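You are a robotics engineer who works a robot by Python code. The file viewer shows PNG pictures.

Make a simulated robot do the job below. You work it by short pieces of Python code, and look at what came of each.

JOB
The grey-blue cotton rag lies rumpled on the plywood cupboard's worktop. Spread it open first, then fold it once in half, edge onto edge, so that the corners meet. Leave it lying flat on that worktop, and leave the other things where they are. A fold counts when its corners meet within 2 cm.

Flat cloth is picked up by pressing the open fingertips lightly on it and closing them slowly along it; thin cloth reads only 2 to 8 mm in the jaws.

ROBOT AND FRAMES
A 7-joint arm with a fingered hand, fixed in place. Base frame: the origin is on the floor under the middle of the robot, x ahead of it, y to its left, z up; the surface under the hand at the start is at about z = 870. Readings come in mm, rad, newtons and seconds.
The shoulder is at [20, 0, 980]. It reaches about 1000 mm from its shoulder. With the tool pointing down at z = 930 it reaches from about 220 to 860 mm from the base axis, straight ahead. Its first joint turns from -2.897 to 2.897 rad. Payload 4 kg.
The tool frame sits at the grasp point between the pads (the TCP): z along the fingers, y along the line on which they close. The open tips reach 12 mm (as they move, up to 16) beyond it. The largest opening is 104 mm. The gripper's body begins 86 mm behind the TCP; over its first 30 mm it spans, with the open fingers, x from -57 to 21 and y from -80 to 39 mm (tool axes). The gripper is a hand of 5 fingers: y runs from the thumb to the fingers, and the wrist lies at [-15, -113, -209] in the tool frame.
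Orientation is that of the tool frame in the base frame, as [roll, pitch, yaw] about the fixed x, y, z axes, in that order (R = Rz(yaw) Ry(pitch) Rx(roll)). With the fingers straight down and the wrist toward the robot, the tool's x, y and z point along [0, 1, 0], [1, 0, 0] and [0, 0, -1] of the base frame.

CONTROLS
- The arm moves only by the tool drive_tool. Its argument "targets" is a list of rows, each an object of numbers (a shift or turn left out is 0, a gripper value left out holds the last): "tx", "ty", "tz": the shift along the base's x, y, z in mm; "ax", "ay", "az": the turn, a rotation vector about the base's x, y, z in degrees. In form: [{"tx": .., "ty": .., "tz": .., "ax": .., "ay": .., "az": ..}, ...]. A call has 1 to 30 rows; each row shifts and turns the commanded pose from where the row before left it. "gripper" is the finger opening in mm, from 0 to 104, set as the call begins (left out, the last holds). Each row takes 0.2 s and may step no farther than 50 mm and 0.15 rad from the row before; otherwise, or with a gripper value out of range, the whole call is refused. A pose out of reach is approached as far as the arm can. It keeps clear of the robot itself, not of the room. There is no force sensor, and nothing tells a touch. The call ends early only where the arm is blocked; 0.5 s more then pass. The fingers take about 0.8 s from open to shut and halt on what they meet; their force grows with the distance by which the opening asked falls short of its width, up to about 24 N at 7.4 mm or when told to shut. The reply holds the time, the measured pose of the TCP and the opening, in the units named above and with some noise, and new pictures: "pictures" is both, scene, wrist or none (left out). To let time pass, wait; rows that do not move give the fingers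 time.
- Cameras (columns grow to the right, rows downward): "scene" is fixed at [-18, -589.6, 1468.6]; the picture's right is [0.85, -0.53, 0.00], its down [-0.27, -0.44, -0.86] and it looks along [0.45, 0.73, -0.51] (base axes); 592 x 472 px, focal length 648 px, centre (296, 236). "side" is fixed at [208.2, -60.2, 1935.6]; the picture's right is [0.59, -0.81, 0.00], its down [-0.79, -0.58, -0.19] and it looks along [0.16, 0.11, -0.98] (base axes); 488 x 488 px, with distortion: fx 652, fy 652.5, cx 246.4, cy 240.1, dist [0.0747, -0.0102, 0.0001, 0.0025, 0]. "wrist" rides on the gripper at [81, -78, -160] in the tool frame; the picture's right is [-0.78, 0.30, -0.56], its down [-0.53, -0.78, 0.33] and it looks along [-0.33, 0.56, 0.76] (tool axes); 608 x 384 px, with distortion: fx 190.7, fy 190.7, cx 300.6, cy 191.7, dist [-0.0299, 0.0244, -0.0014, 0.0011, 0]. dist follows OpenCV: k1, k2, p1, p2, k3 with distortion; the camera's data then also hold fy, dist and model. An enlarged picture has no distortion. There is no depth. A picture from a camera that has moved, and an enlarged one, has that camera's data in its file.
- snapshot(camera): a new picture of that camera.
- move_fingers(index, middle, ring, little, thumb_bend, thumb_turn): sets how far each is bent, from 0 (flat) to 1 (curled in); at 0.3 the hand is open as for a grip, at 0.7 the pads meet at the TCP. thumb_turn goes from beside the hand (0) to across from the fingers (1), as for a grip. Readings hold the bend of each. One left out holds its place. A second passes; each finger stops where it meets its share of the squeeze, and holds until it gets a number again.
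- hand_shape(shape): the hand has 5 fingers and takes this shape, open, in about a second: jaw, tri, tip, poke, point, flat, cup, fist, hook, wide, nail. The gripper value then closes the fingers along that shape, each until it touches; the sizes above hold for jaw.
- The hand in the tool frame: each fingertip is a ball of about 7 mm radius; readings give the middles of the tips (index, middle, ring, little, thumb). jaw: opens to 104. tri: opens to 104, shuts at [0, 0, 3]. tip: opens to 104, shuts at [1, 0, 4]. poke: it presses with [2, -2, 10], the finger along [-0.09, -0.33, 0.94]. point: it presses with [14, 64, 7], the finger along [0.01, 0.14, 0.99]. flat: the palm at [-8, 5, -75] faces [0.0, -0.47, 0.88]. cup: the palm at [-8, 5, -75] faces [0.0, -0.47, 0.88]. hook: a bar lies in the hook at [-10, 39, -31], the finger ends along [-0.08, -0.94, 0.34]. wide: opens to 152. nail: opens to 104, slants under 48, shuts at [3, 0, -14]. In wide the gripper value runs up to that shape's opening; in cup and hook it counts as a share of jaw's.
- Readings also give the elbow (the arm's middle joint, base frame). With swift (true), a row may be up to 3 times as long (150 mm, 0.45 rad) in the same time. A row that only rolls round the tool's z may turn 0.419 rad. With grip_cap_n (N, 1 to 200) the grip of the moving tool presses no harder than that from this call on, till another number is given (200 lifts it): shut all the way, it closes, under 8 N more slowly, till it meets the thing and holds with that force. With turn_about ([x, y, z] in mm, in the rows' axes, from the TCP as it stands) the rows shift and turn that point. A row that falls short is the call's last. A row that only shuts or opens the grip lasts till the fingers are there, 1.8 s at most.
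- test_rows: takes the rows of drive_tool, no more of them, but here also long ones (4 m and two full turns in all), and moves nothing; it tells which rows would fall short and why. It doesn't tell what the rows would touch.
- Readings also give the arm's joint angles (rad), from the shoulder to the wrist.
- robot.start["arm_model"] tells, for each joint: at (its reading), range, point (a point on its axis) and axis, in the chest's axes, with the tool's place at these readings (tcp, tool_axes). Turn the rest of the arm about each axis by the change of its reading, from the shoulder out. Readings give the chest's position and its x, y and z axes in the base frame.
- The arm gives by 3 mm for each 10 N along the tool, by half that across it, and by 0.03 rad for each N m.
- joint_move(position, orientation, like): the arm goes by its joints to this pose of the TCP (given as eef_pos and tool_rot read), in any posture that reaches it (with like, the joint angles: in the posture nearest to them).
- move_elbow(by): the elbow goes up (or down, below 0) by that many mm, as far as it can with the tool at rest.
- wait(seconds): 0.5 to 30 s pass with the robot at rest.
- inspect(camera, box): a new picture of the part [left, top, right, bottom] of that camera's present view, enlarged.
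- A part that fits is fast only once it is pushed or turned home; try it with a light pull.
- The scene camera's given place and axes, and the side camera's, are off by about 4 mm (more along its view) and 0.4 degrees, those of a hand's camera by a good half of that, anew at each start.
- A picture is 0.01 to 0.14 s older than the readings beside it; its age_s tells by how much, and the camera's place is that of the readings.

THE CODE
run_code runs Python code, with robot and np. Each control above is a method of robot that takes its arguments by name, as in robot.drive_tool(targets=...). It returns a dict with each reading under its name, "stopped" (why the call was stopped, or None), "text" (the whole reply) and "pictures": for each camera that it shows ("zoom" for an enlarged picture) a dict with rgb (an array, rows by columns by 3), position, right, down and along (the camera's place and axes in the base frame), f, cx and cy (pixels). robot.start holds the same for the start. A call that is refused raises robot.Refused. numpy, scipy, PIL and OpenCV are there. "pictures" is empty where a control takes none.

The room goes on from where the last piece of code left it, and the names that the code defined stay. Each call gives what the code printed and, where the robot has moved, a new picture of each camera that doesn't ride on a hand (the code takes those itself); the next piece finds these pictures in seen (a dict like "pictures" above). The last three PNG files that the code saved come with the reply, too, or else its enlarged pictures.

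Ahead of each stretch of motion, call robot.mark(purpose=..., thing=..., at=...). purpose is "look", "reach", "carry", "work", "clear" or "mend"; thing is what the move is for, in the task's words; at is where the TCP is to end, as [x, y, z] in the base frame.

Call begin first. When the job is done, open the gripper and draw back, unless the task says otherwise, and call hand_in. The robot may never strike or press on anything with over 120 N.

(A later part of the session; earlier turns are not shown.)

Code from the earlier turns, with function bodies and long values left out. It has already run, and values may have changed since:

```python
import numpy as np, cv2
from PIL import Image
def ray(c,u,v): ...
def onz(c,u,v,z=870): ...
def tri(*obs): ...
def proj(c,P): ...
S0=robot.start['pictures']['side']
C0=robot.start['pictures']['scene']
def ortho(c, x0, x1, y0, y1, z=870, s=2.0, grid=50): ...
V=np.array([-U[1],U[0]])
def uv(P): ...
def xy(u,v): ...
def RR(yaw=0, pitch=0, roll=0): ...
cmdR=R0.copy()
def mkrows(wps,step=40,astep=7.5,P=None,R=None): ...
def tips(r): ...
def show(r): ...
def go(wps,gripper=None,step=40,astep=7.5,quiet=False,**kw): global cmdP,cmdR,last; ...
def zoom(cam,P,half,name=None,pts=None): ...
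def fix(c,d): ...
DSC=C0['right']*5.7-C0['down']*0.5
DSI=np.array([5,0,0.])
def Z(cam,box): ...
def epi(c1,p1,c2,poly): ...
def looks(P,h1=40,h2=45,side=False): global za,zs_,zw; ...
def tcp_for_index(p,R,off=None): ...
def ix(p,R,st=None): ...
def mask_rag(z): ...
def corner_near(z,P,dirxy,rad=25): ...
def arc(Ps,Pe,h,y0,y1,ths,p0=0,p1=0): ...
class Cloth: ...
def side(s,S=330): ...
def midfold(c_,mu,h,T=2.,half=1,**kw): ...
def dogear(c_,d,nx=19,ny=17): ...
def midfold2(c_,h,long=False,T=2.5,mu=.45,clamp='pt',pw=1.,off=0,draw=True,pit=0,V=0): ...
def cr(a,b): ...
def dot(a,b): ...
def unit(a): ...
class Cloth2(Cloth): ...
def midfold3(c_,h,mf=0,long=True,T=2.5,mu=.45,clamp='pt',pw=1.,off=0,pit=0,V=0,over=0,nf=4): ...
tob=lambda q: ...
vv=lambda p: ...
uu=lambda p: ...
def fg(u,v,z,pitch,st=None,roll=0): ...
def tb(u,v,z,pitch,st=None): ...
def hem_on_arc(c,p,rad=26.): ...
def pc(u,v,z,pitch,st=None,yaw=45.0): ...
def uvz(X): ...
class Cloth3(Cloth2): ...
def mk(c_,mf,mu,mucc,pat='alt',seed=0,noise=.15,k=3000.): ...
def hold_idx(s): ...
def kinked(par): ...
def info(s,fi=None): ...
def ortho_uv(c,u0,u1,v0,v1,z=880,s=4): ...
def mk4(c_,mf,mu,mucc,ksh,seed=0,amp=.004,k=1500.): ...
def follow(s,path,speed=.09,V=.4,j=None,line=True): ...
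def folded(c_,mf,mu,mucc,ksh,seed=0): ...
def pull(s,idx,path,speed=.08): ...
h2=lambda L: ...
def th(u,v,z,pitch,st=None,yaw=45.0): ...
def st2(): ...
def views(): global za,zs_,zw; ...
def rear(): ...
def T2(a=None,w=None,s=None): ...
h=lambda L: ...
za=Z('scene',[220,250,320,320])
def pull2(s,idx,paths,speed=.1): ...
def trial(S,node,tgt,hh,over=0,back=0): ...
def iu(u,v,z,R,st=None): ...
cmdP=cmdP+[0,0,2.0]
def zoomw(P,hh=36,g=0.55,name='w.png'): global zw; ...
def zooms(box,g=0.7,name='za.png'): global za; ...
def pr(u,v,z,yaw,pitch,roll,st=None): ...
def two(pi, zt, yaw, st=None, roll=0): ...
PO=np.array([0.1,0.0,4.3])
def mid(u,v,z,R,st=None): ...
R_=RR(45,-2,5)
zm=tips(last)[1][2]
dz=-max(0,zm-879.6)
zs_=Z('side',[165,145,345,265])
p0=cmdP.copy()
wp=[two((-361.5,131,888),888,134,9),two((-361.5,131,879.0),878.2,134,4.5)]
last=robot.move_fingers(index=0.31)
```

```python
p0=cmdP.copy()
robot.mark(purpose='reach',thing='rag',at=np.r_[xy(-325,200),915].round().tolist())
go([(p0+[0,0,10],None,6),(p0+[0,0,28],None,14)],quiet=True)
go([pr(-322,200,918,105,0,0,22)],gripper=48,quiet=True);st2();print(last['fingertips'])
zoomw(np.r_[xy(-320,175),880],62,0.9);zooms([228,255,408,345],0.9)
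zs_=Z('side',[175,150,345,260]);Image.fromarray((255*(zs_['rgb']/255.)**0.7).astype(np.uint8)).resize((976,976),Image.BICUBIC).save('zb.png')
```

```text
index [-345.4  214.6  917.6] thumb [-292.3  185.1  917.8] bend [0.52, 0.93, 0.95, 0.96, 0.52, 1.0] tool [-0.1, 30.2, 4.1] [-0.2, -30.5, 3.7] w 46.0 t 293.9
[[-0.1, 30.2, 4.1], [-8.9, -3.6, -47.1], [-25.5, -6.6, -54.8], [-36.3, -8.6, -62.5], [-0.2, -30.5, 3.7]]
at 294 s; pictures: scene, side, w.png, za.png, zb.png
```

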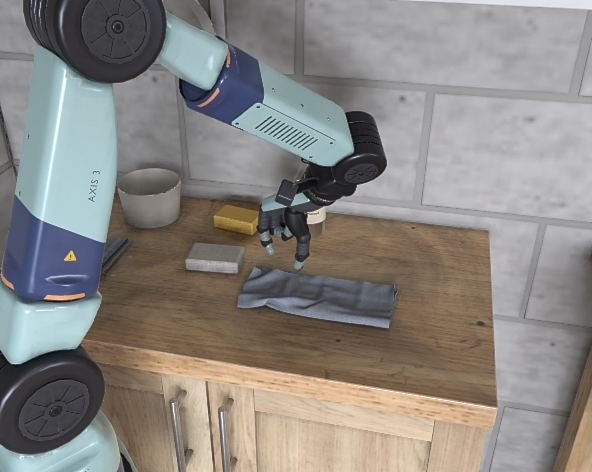

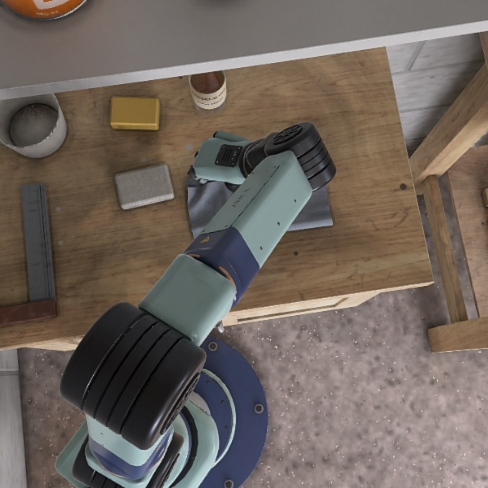

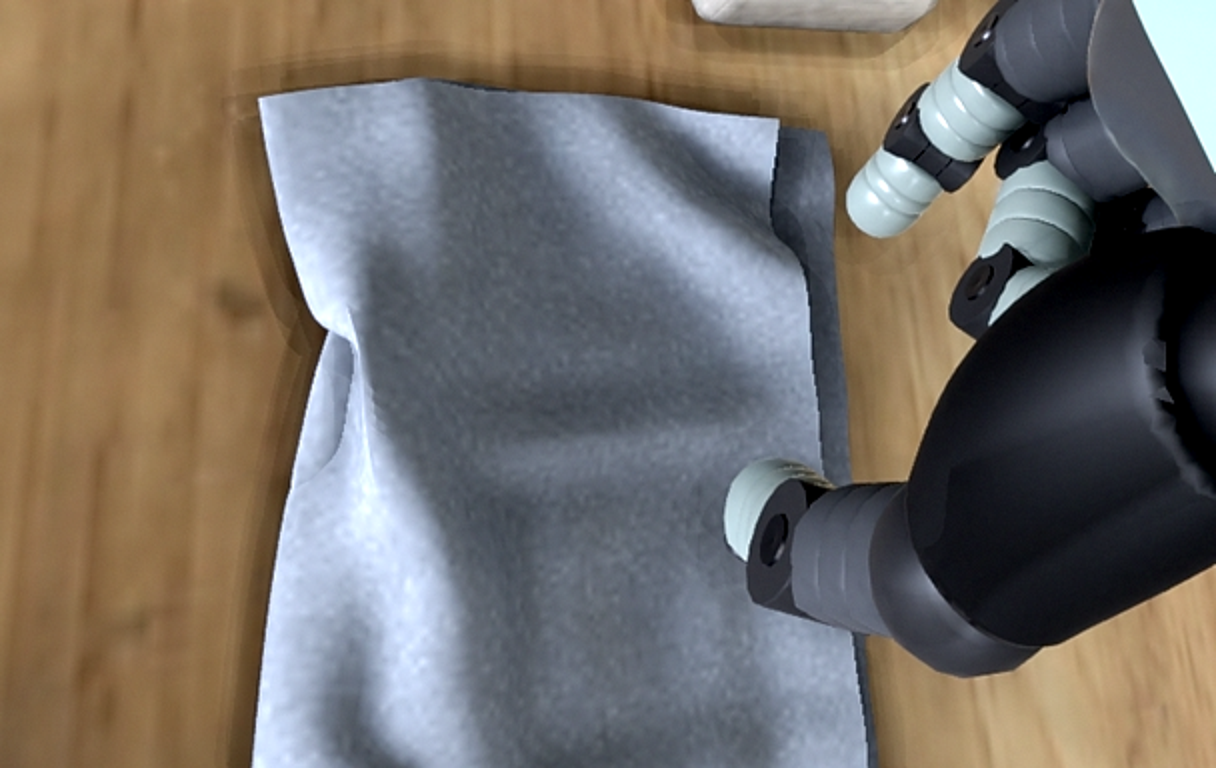

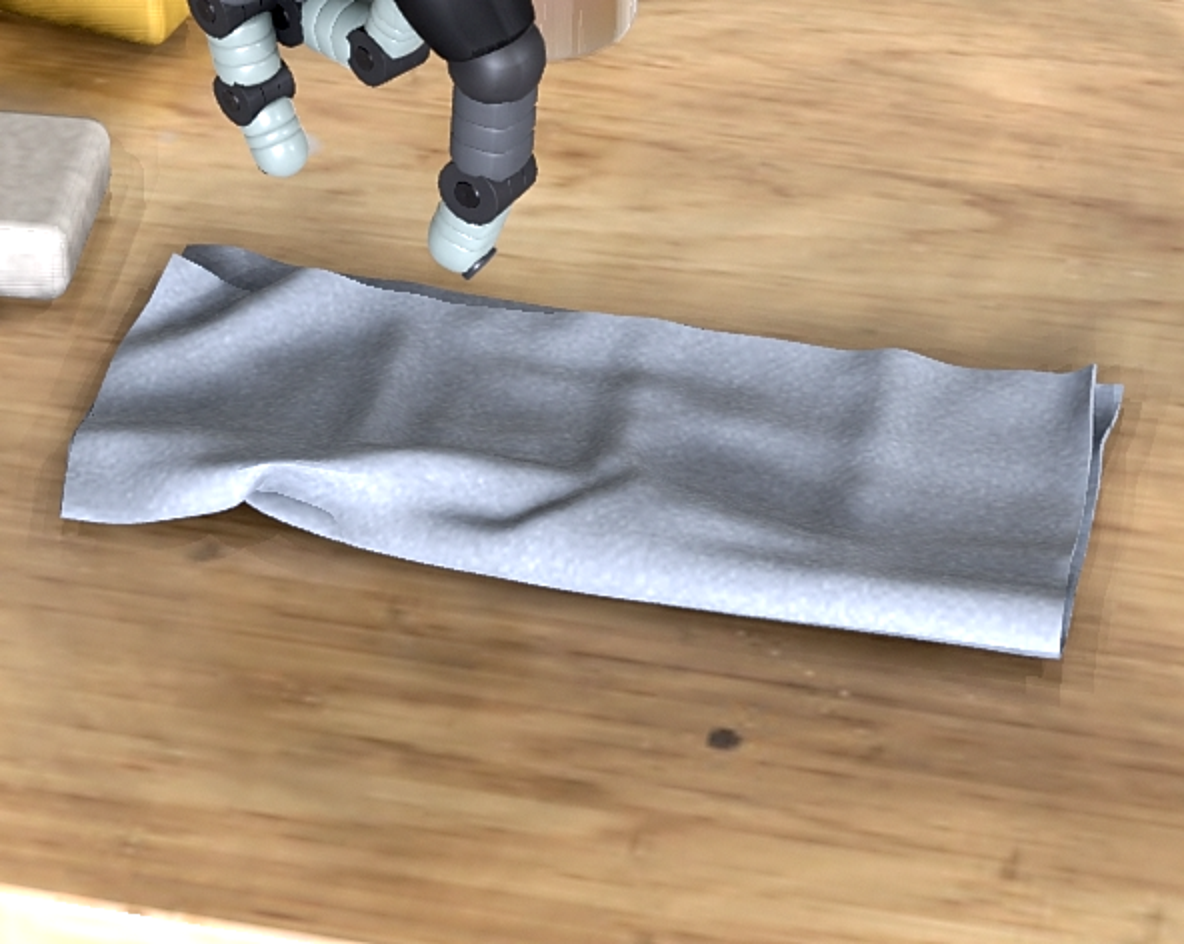

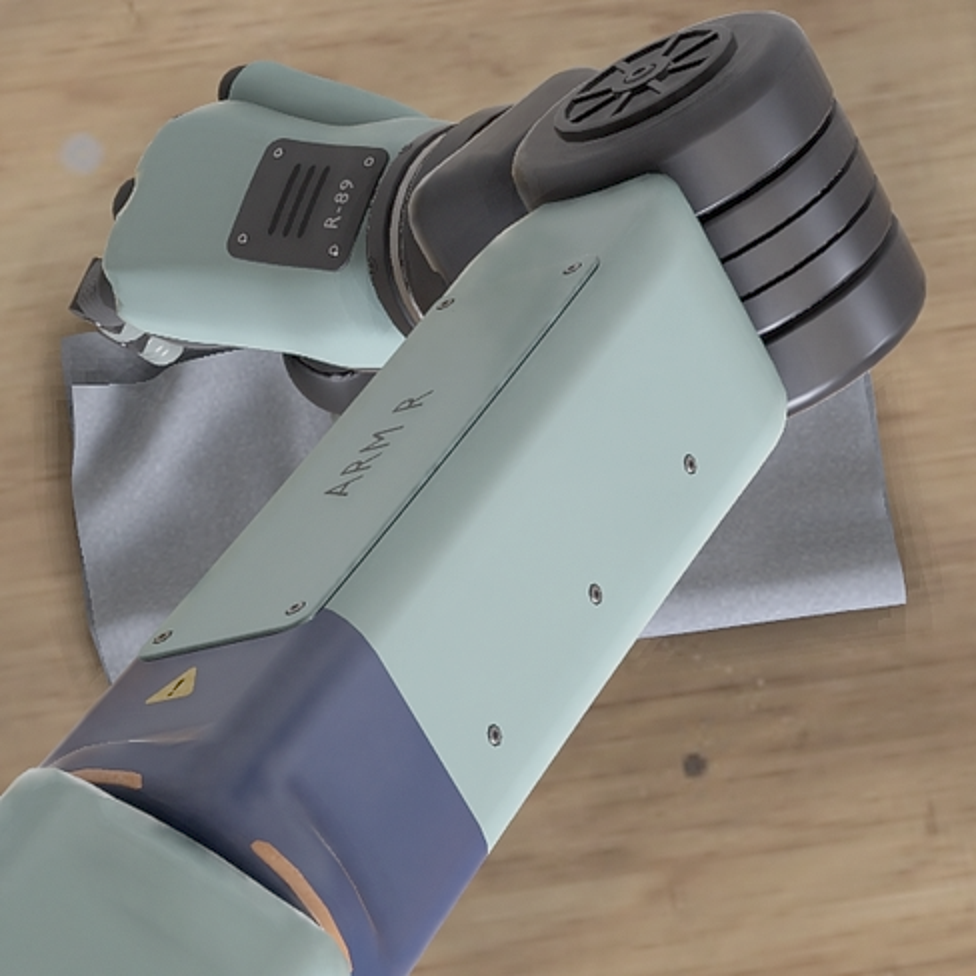

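```python
def clip(cam,P,hh,name):
    base={'scene':fix(C0,DSC),'side':fix(S0,DSI)}.get(cam) or robot.snapshot(camera='wrist')['pictures']['wrist']
    c=proj(base,P);asp={'scene':592/472,'side':1,'wrist':608/384}[cam];hw=hh*asp
    z=Z(cam,[int(c[0]-hw),int(c[1]-hh),int(c[0]+hw),int(c[1]+hh)]);a=np.clip((z['rgb']/255.-.1)/.75,0,1)**.75*255
    Image.fromarray(a.astype(np.uint8)).resize((z['rgb'].shape[1]*2,z['rgb'].shape[0]*2),Image.BICUBIC).save(name);return z
P=np.r_[xy(-368,222),880]
za=clip('scene',P,20,'za.png');zs_=clip('side',P,22,'zb.png');zw=clip('wrist',P,26,'w.png')
```

```text
at 294 s; pictures: za.png, zb.png, w.png
```

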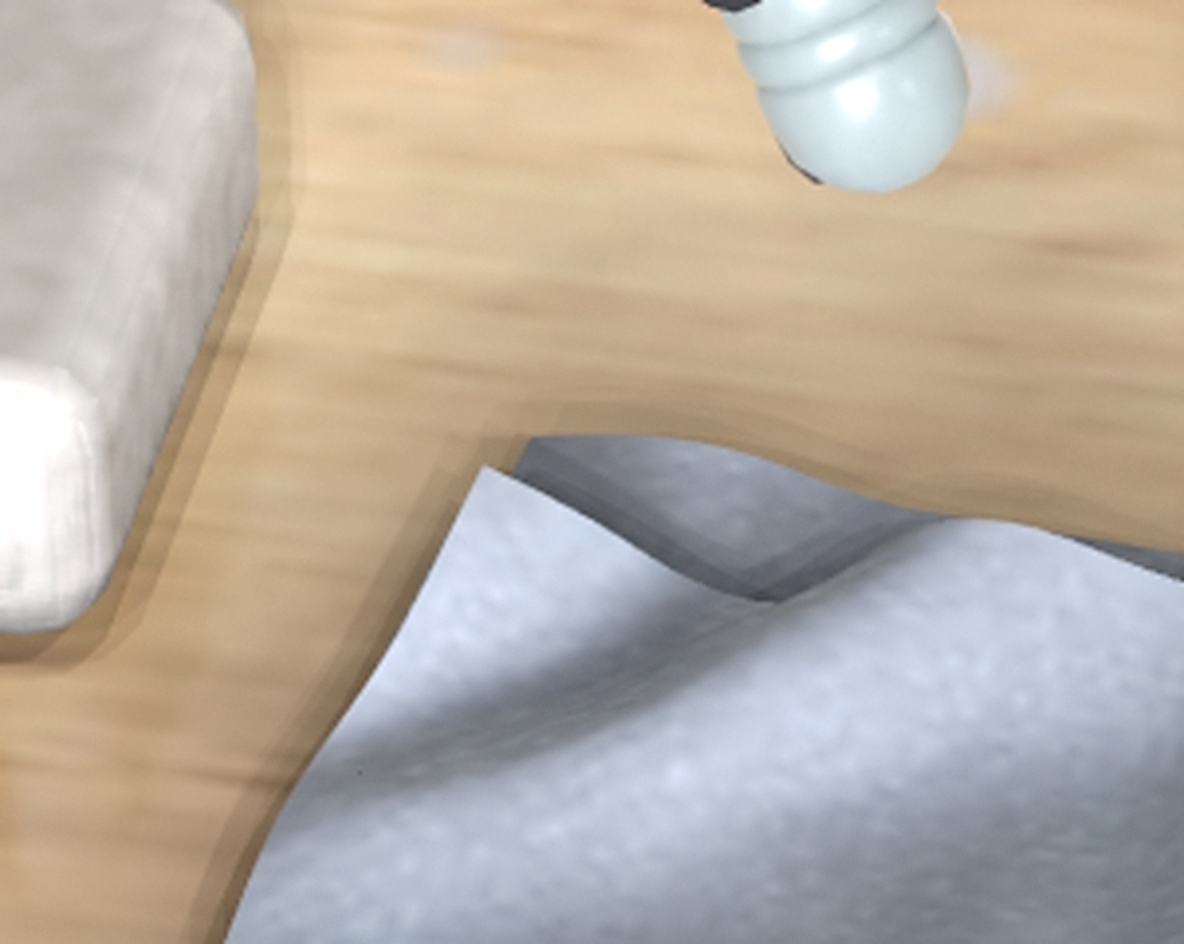

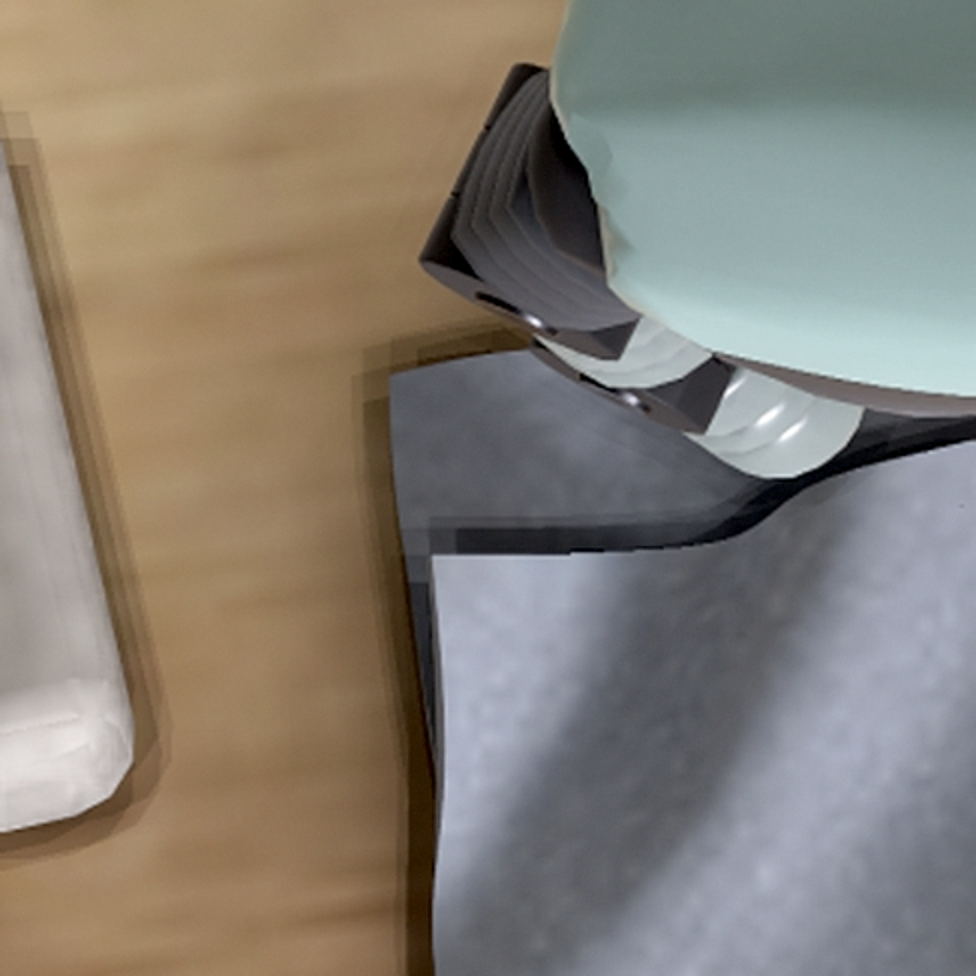

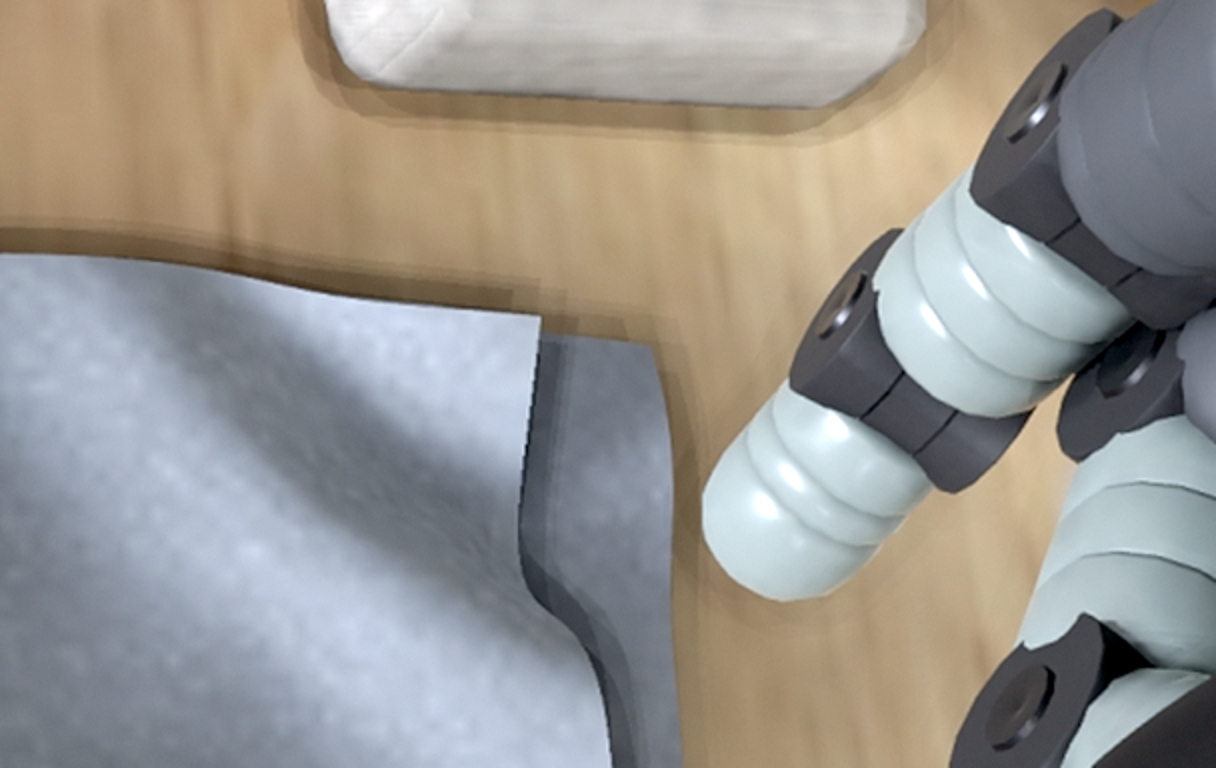

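```python
for nm,a,w,s in (('ss',1,0,1),('sw',1,1,0),('all',1,1,1)):
    C_,e=T2((485,464) if a else None,(541,316) if w else None,(431,555) if s else None)
    D_,e2=T2((531,437) if a else None,(652,346) if w else None,(389,376) if s else None)
    print(nm,C_,D_,np.round(C_-D_,1),round(np.linalg.norm(C_-D_),1))
hs=h([(485,464),(600,520),(700,582),(775,602),(860,560),(950,518),(1000,519),(1090,545),(1184,582)])
for p in h([(533,410),(521,500),(522,570),(560,615),(595,660),(612,760)]):
    X,e=epi(zw,p,za,hs);print(p,np.round(uvz(X),1),e)
```

```text
ss [-373.7  217.6  883.5] [-375.7  234.6  874.6] [  2.  -17.    8.9] 19.3
sw [-371.4  209.6  888.5] [-373.3  226.3  879.7] [  1.9 -16.7   8.8] 19.0
all [-373.5  216.   883.2] [-375.5  233.2  874. ] [  2.  -17.2   9.2] 19.6
(266.5, 205.0) [-363.5  210.1  884.7] [0.0, 0.0]
(260.5, 250.0) [-356.7  210.4  880.8] [0.0, 0.0]
(261.0, 285.0) [-350.2  209.3  881.8] [0.0, 0.0]
(280.0, 307.5) [-345.9  211.2  884.2] [0.0, 0.0]
(297.5, 330.0) [-341.5  212.6  886.4] [0.0, 0.0]
(306.0, 380.0) [-332.9  212.8  887.3] [0.0, 0.0]
at 294 s; pictures: none, as the robot has not moved
```

```python
wp=[pr(-364,201,902,47,0,0,20)]
robot.mark(purpose='mend',thing='rag',at=wp[-1][0].round().tolist())
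go(wp,gripper=20,quiet=True);st2()
last=robot.move_fingers(index=0.54,thumb_bend=0.68);st2()
wp=[two((-367,227.5,886),888,47,8)]
go(wp,quiet=True);st2()
zoomw(np.r_[xy(-362,212),880],36,0.8);zooms([232,248,292,296],0.9)
```

```text
index [-364.   217.6  902. ] thumb [-362.1  184.1  902.8] bend [0.62, 0.93, 0.95, 0.96, 0.63, 1.0] tool [0.6, 16.4, 3.8] [0.4, -17.1, 2.8] w 19.1 t 296.3
index [-369.6  229.2  901.4] thumb [-363.2  191.   903.3] bend [0.54, 0.93, 0.95, 0.96, 0.68, 1.0] tool [6.0, 28.1, 4.6] [1.5, -10.4, 2.6] w 23.3 t 297.2
index [-365.7  228.1  886. ] thumb [-359.3  189.8  887.9] bend [0.54, 0.93, 0.95, 0.96, 0.68, 1.0] tool [6.0, 28.1, 4.6] [1.5, -10.4, 2.6] w 23.3 t 298.3
at 298 s; pictures: scene, side, w.png, za.png
```

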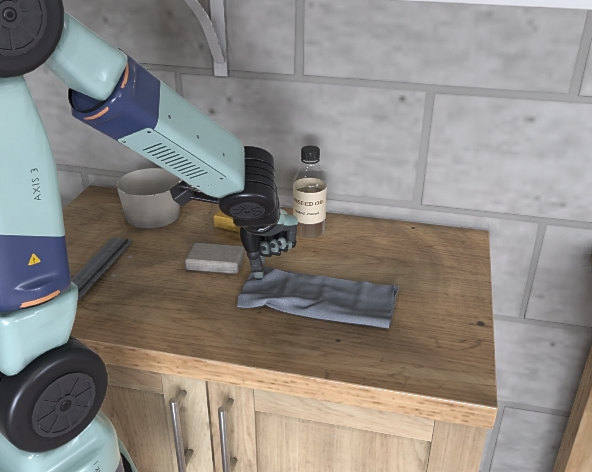

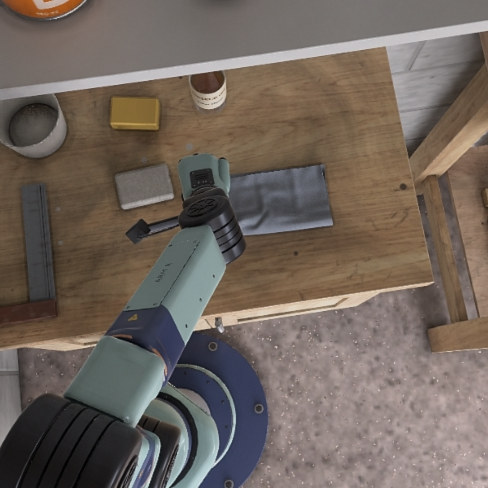

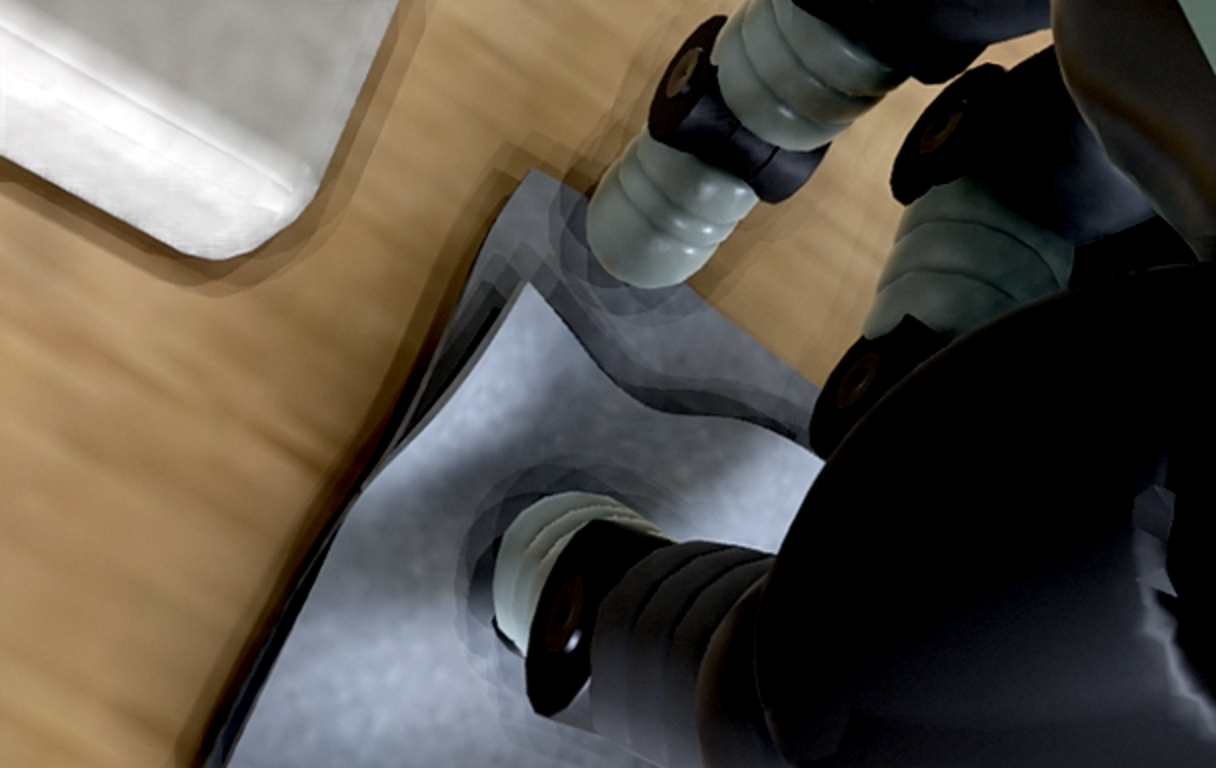

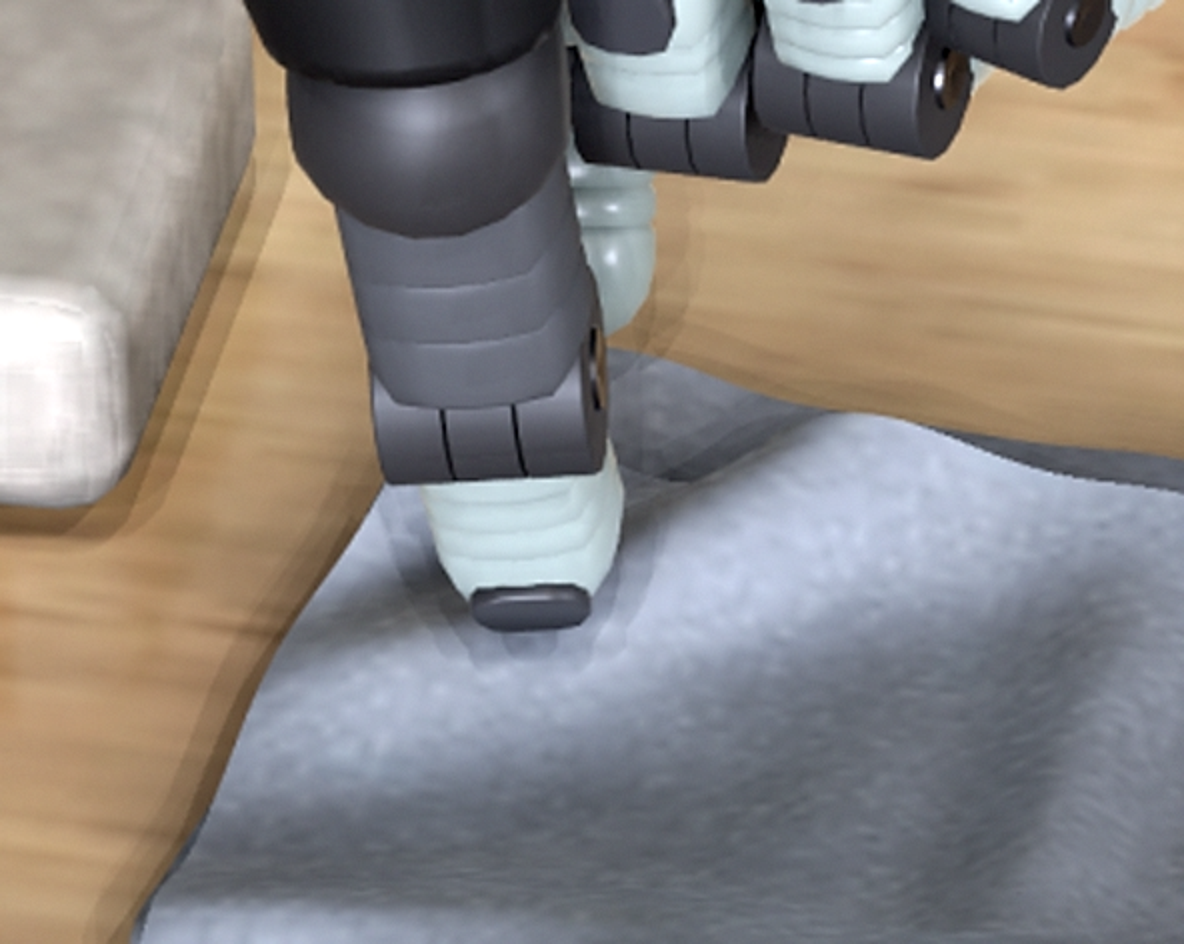

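```python
wp=[two((-367,227,877.0),879.0,47,5)]
go(wp,quiet=True);st2()
last=robot.move_fingers(index=0.63);st2()
zoomw(np.r_[xy(-362,208),880],36,0.8);zooms([226,248,302,308],0.9)
```

```text
index [-365.6  228.1  878.6] thumb [-358.6  189.8  880.2] bend [0.54, 0.93, 0.95, 0.96, 0.68, 1.0] tool [6.0, 28.1, 4.6] [1.0, -10.5, 2.9] w 23.3 t 299.1
index [-364.5  215.8  878.9] thumb [-358.5  189.9  880.2] bend [0.63, 0.93, 0.95, 0.96, 0.68, 1.0] tool [5.7, 15.7, 4.2] [1.0, -10.5, 2.9] w 12.1 t 299.9
at 300 s; pictures: scene, side, w.png, za.png
```

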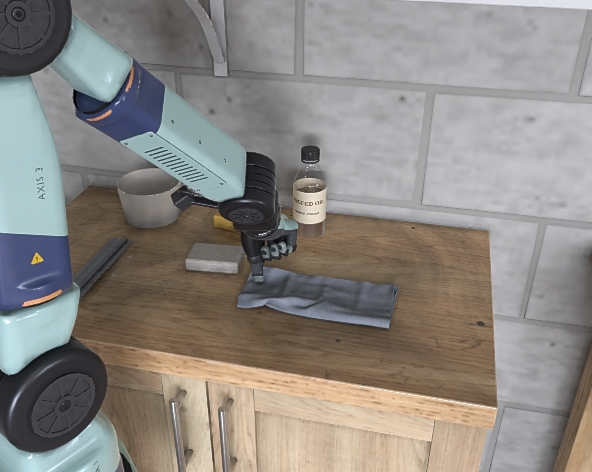

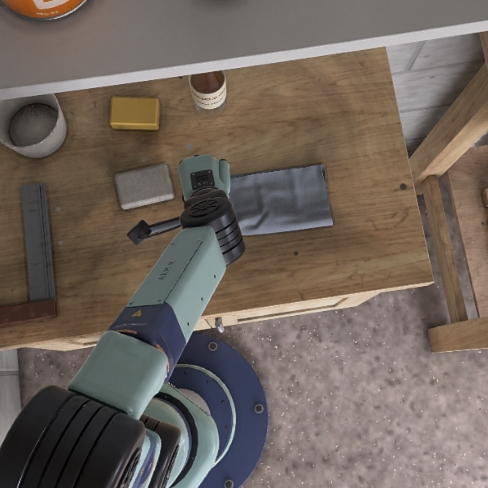

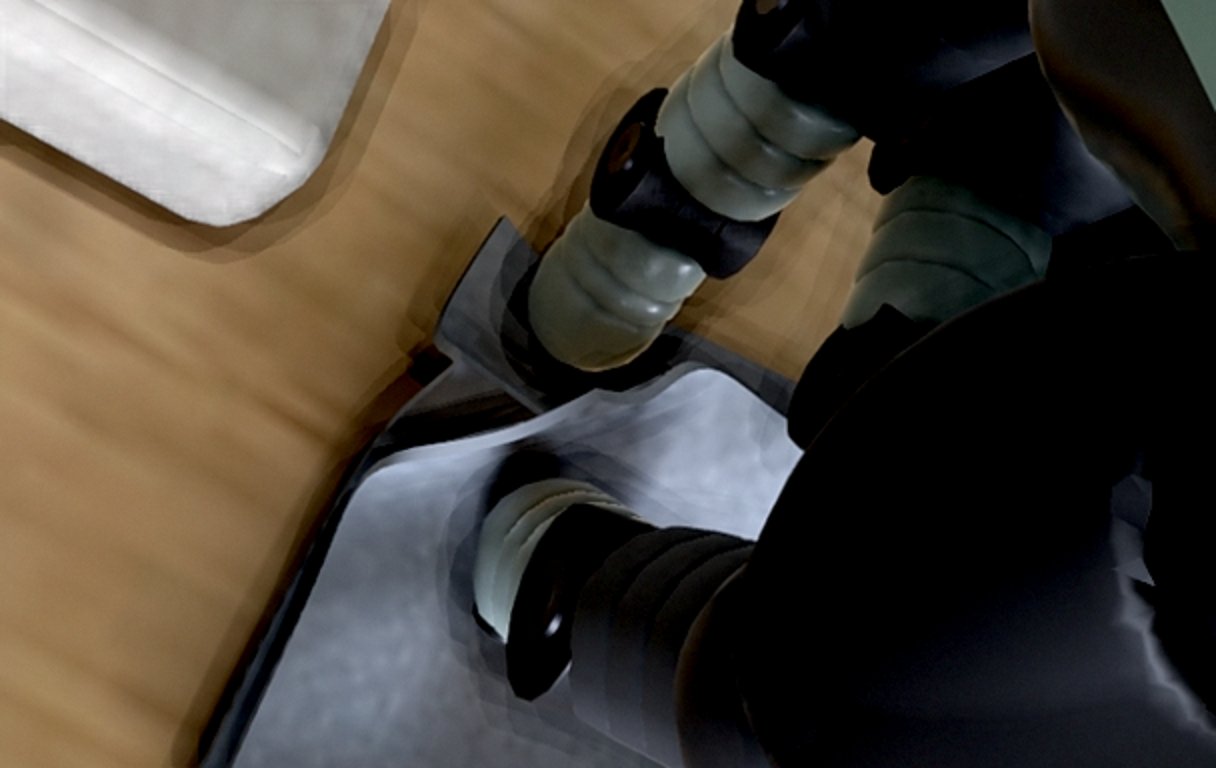

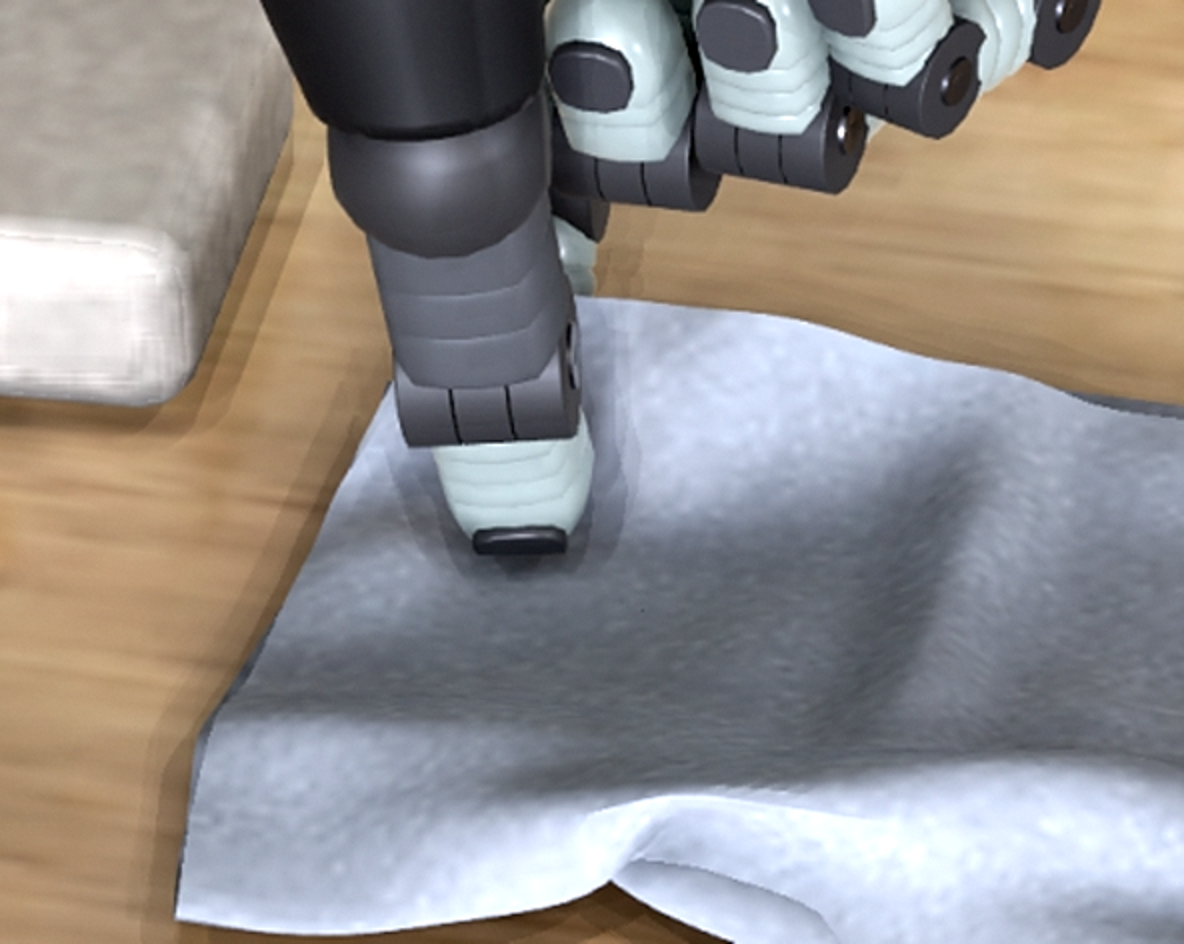

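```python
b=np.array(last['fingertips'][4]);Tc=cmdP+cmdR@b;print(np.round(uvz(Tc),1))
R=RR(47,13);go([(Tc+[0,0,0.6]-R@b,R)],astep=3.5,quiet=True);st2()
zoomw(np.r_[xy(-362,208),880],36,0.8);zooms([226,248,302,308],0.9)
```

```text
[-360.2  188.7  878.7]
index [-365.3  215.1  883.4] thumb [-359.9  190.   880. ] bend [0.63, 0.93, 0.95, 0.96, 0.67, 1.0] tool [5.7, 15.7, 4.2] [1.5, -9.8, 1.9] w 10.9 t 301.2
at 301 s; pictures: scene, side, w.png, za.png
```

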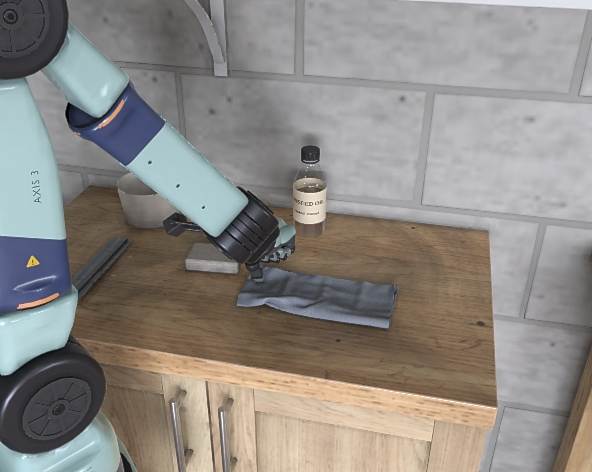

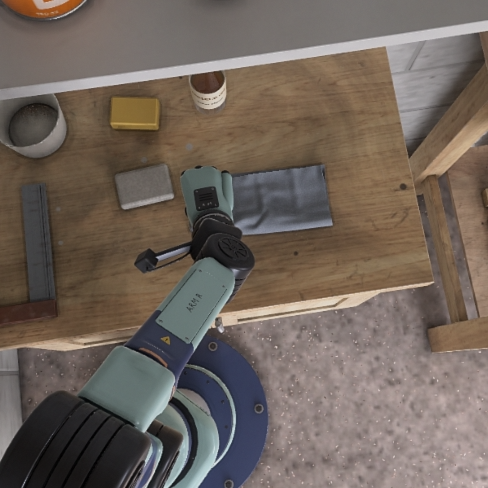

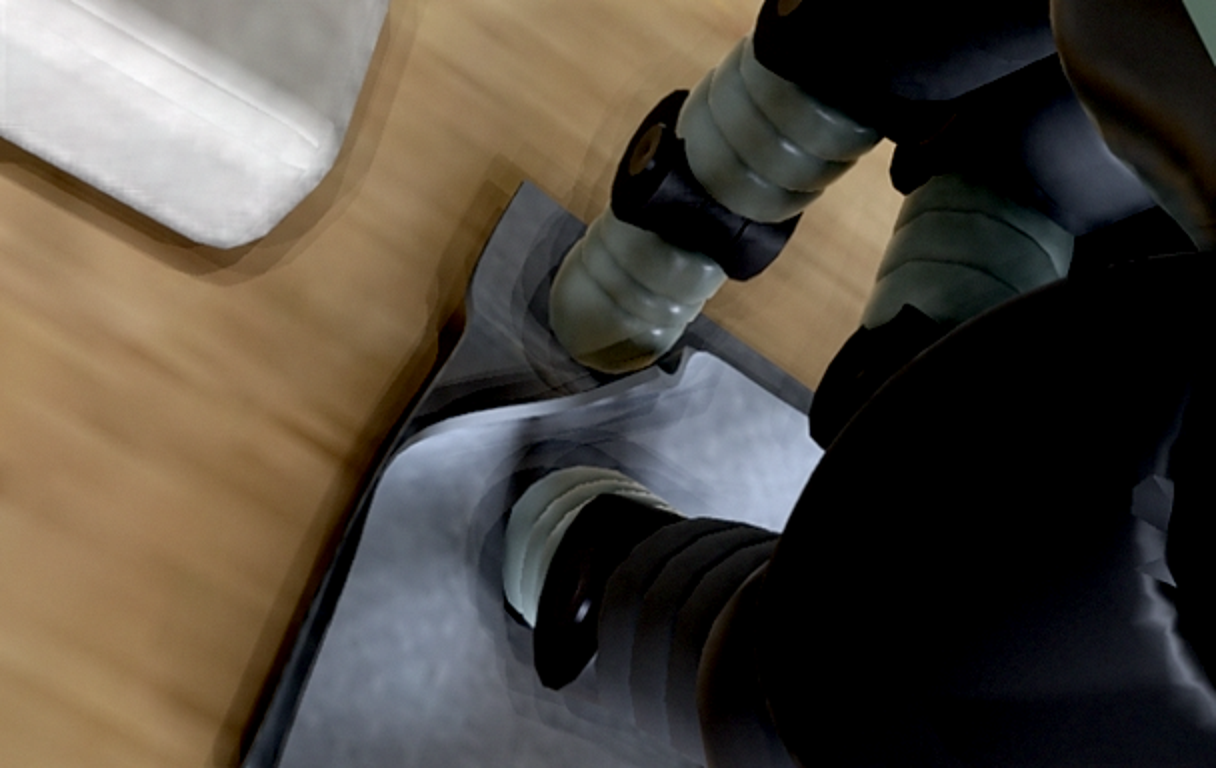

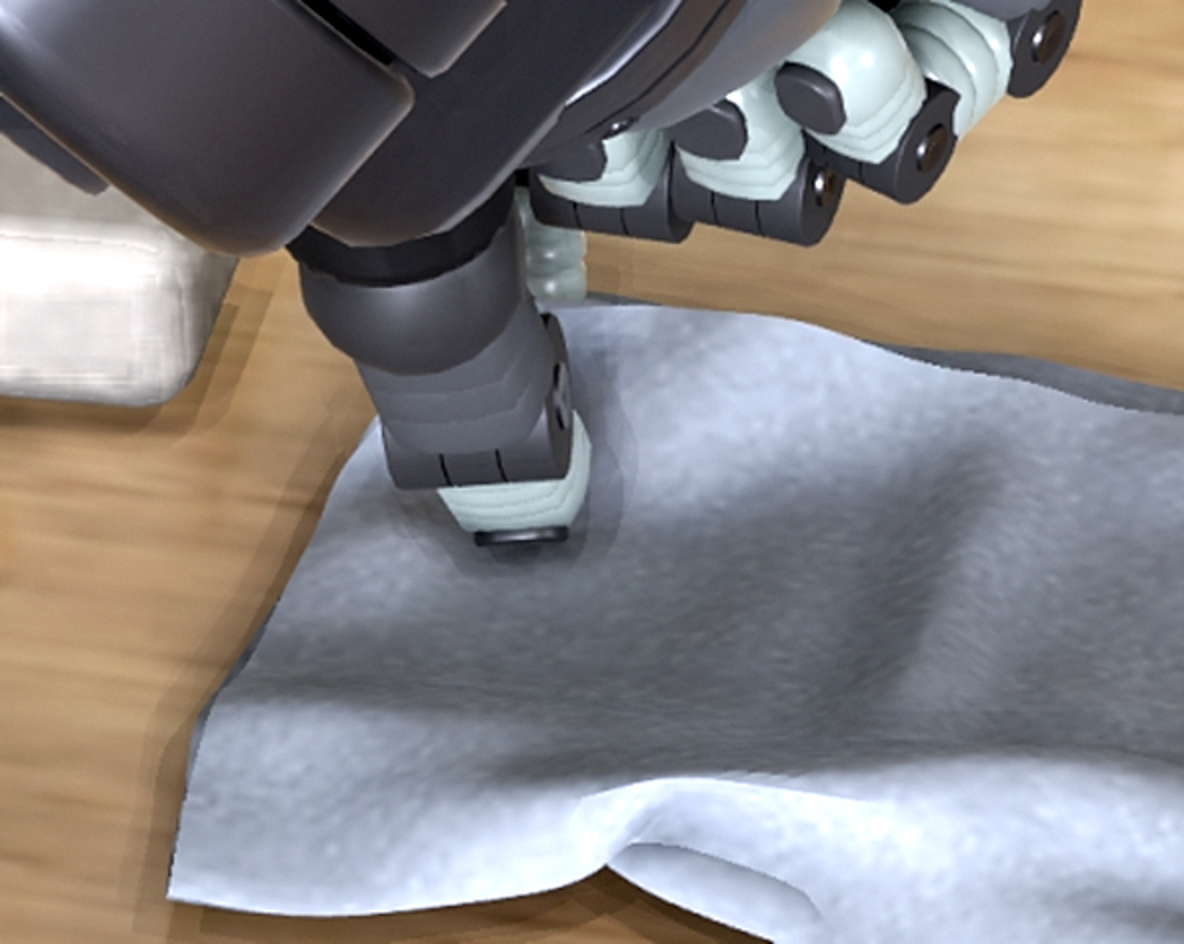

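```python
d=np.r_[V*1.5,0]
go([(cmdP+d+[0,0,4.5],RR(47,10))],quiet=True);st2()
zoomw(np.r_[xy(-362,208),880],36,0.8,'w0.png')
last=robot.drive_tool(targets=[dict(tx=0)]*5,gripper=0,grip_cap_n=6);st2();print(np.round(uvz(cmdP+cmdR@PO),1))
zoomw(np.r_[xy(-362,208),880],36,0.8);zooms([226,248,302,308],0.9)
```

```text
index [-364.9  216.4  887. ] thumb [-358.8  190.5  884.1] bend [0.63, 0.93, 0.95, 0.96, 0.68, 1.0] tool [5.7, 15.7, 4.2] [0.9, -10.6, 2.5] w 12.0 t 301.9
index [-360.6  208.3  885.1] thumb [-357.9  196.8  884.3] bend [0.65, 0.98, 0.99, 1.0, 0.7, 1.0] tool [1.9, 7.0, 5.0] [-0.2, -4.6, 3.8] w 0.0 t 304.0
[-359.8  200.5  884.8]
at 305 s; pictures: scene, side, w0.png, w.png, za.png
```

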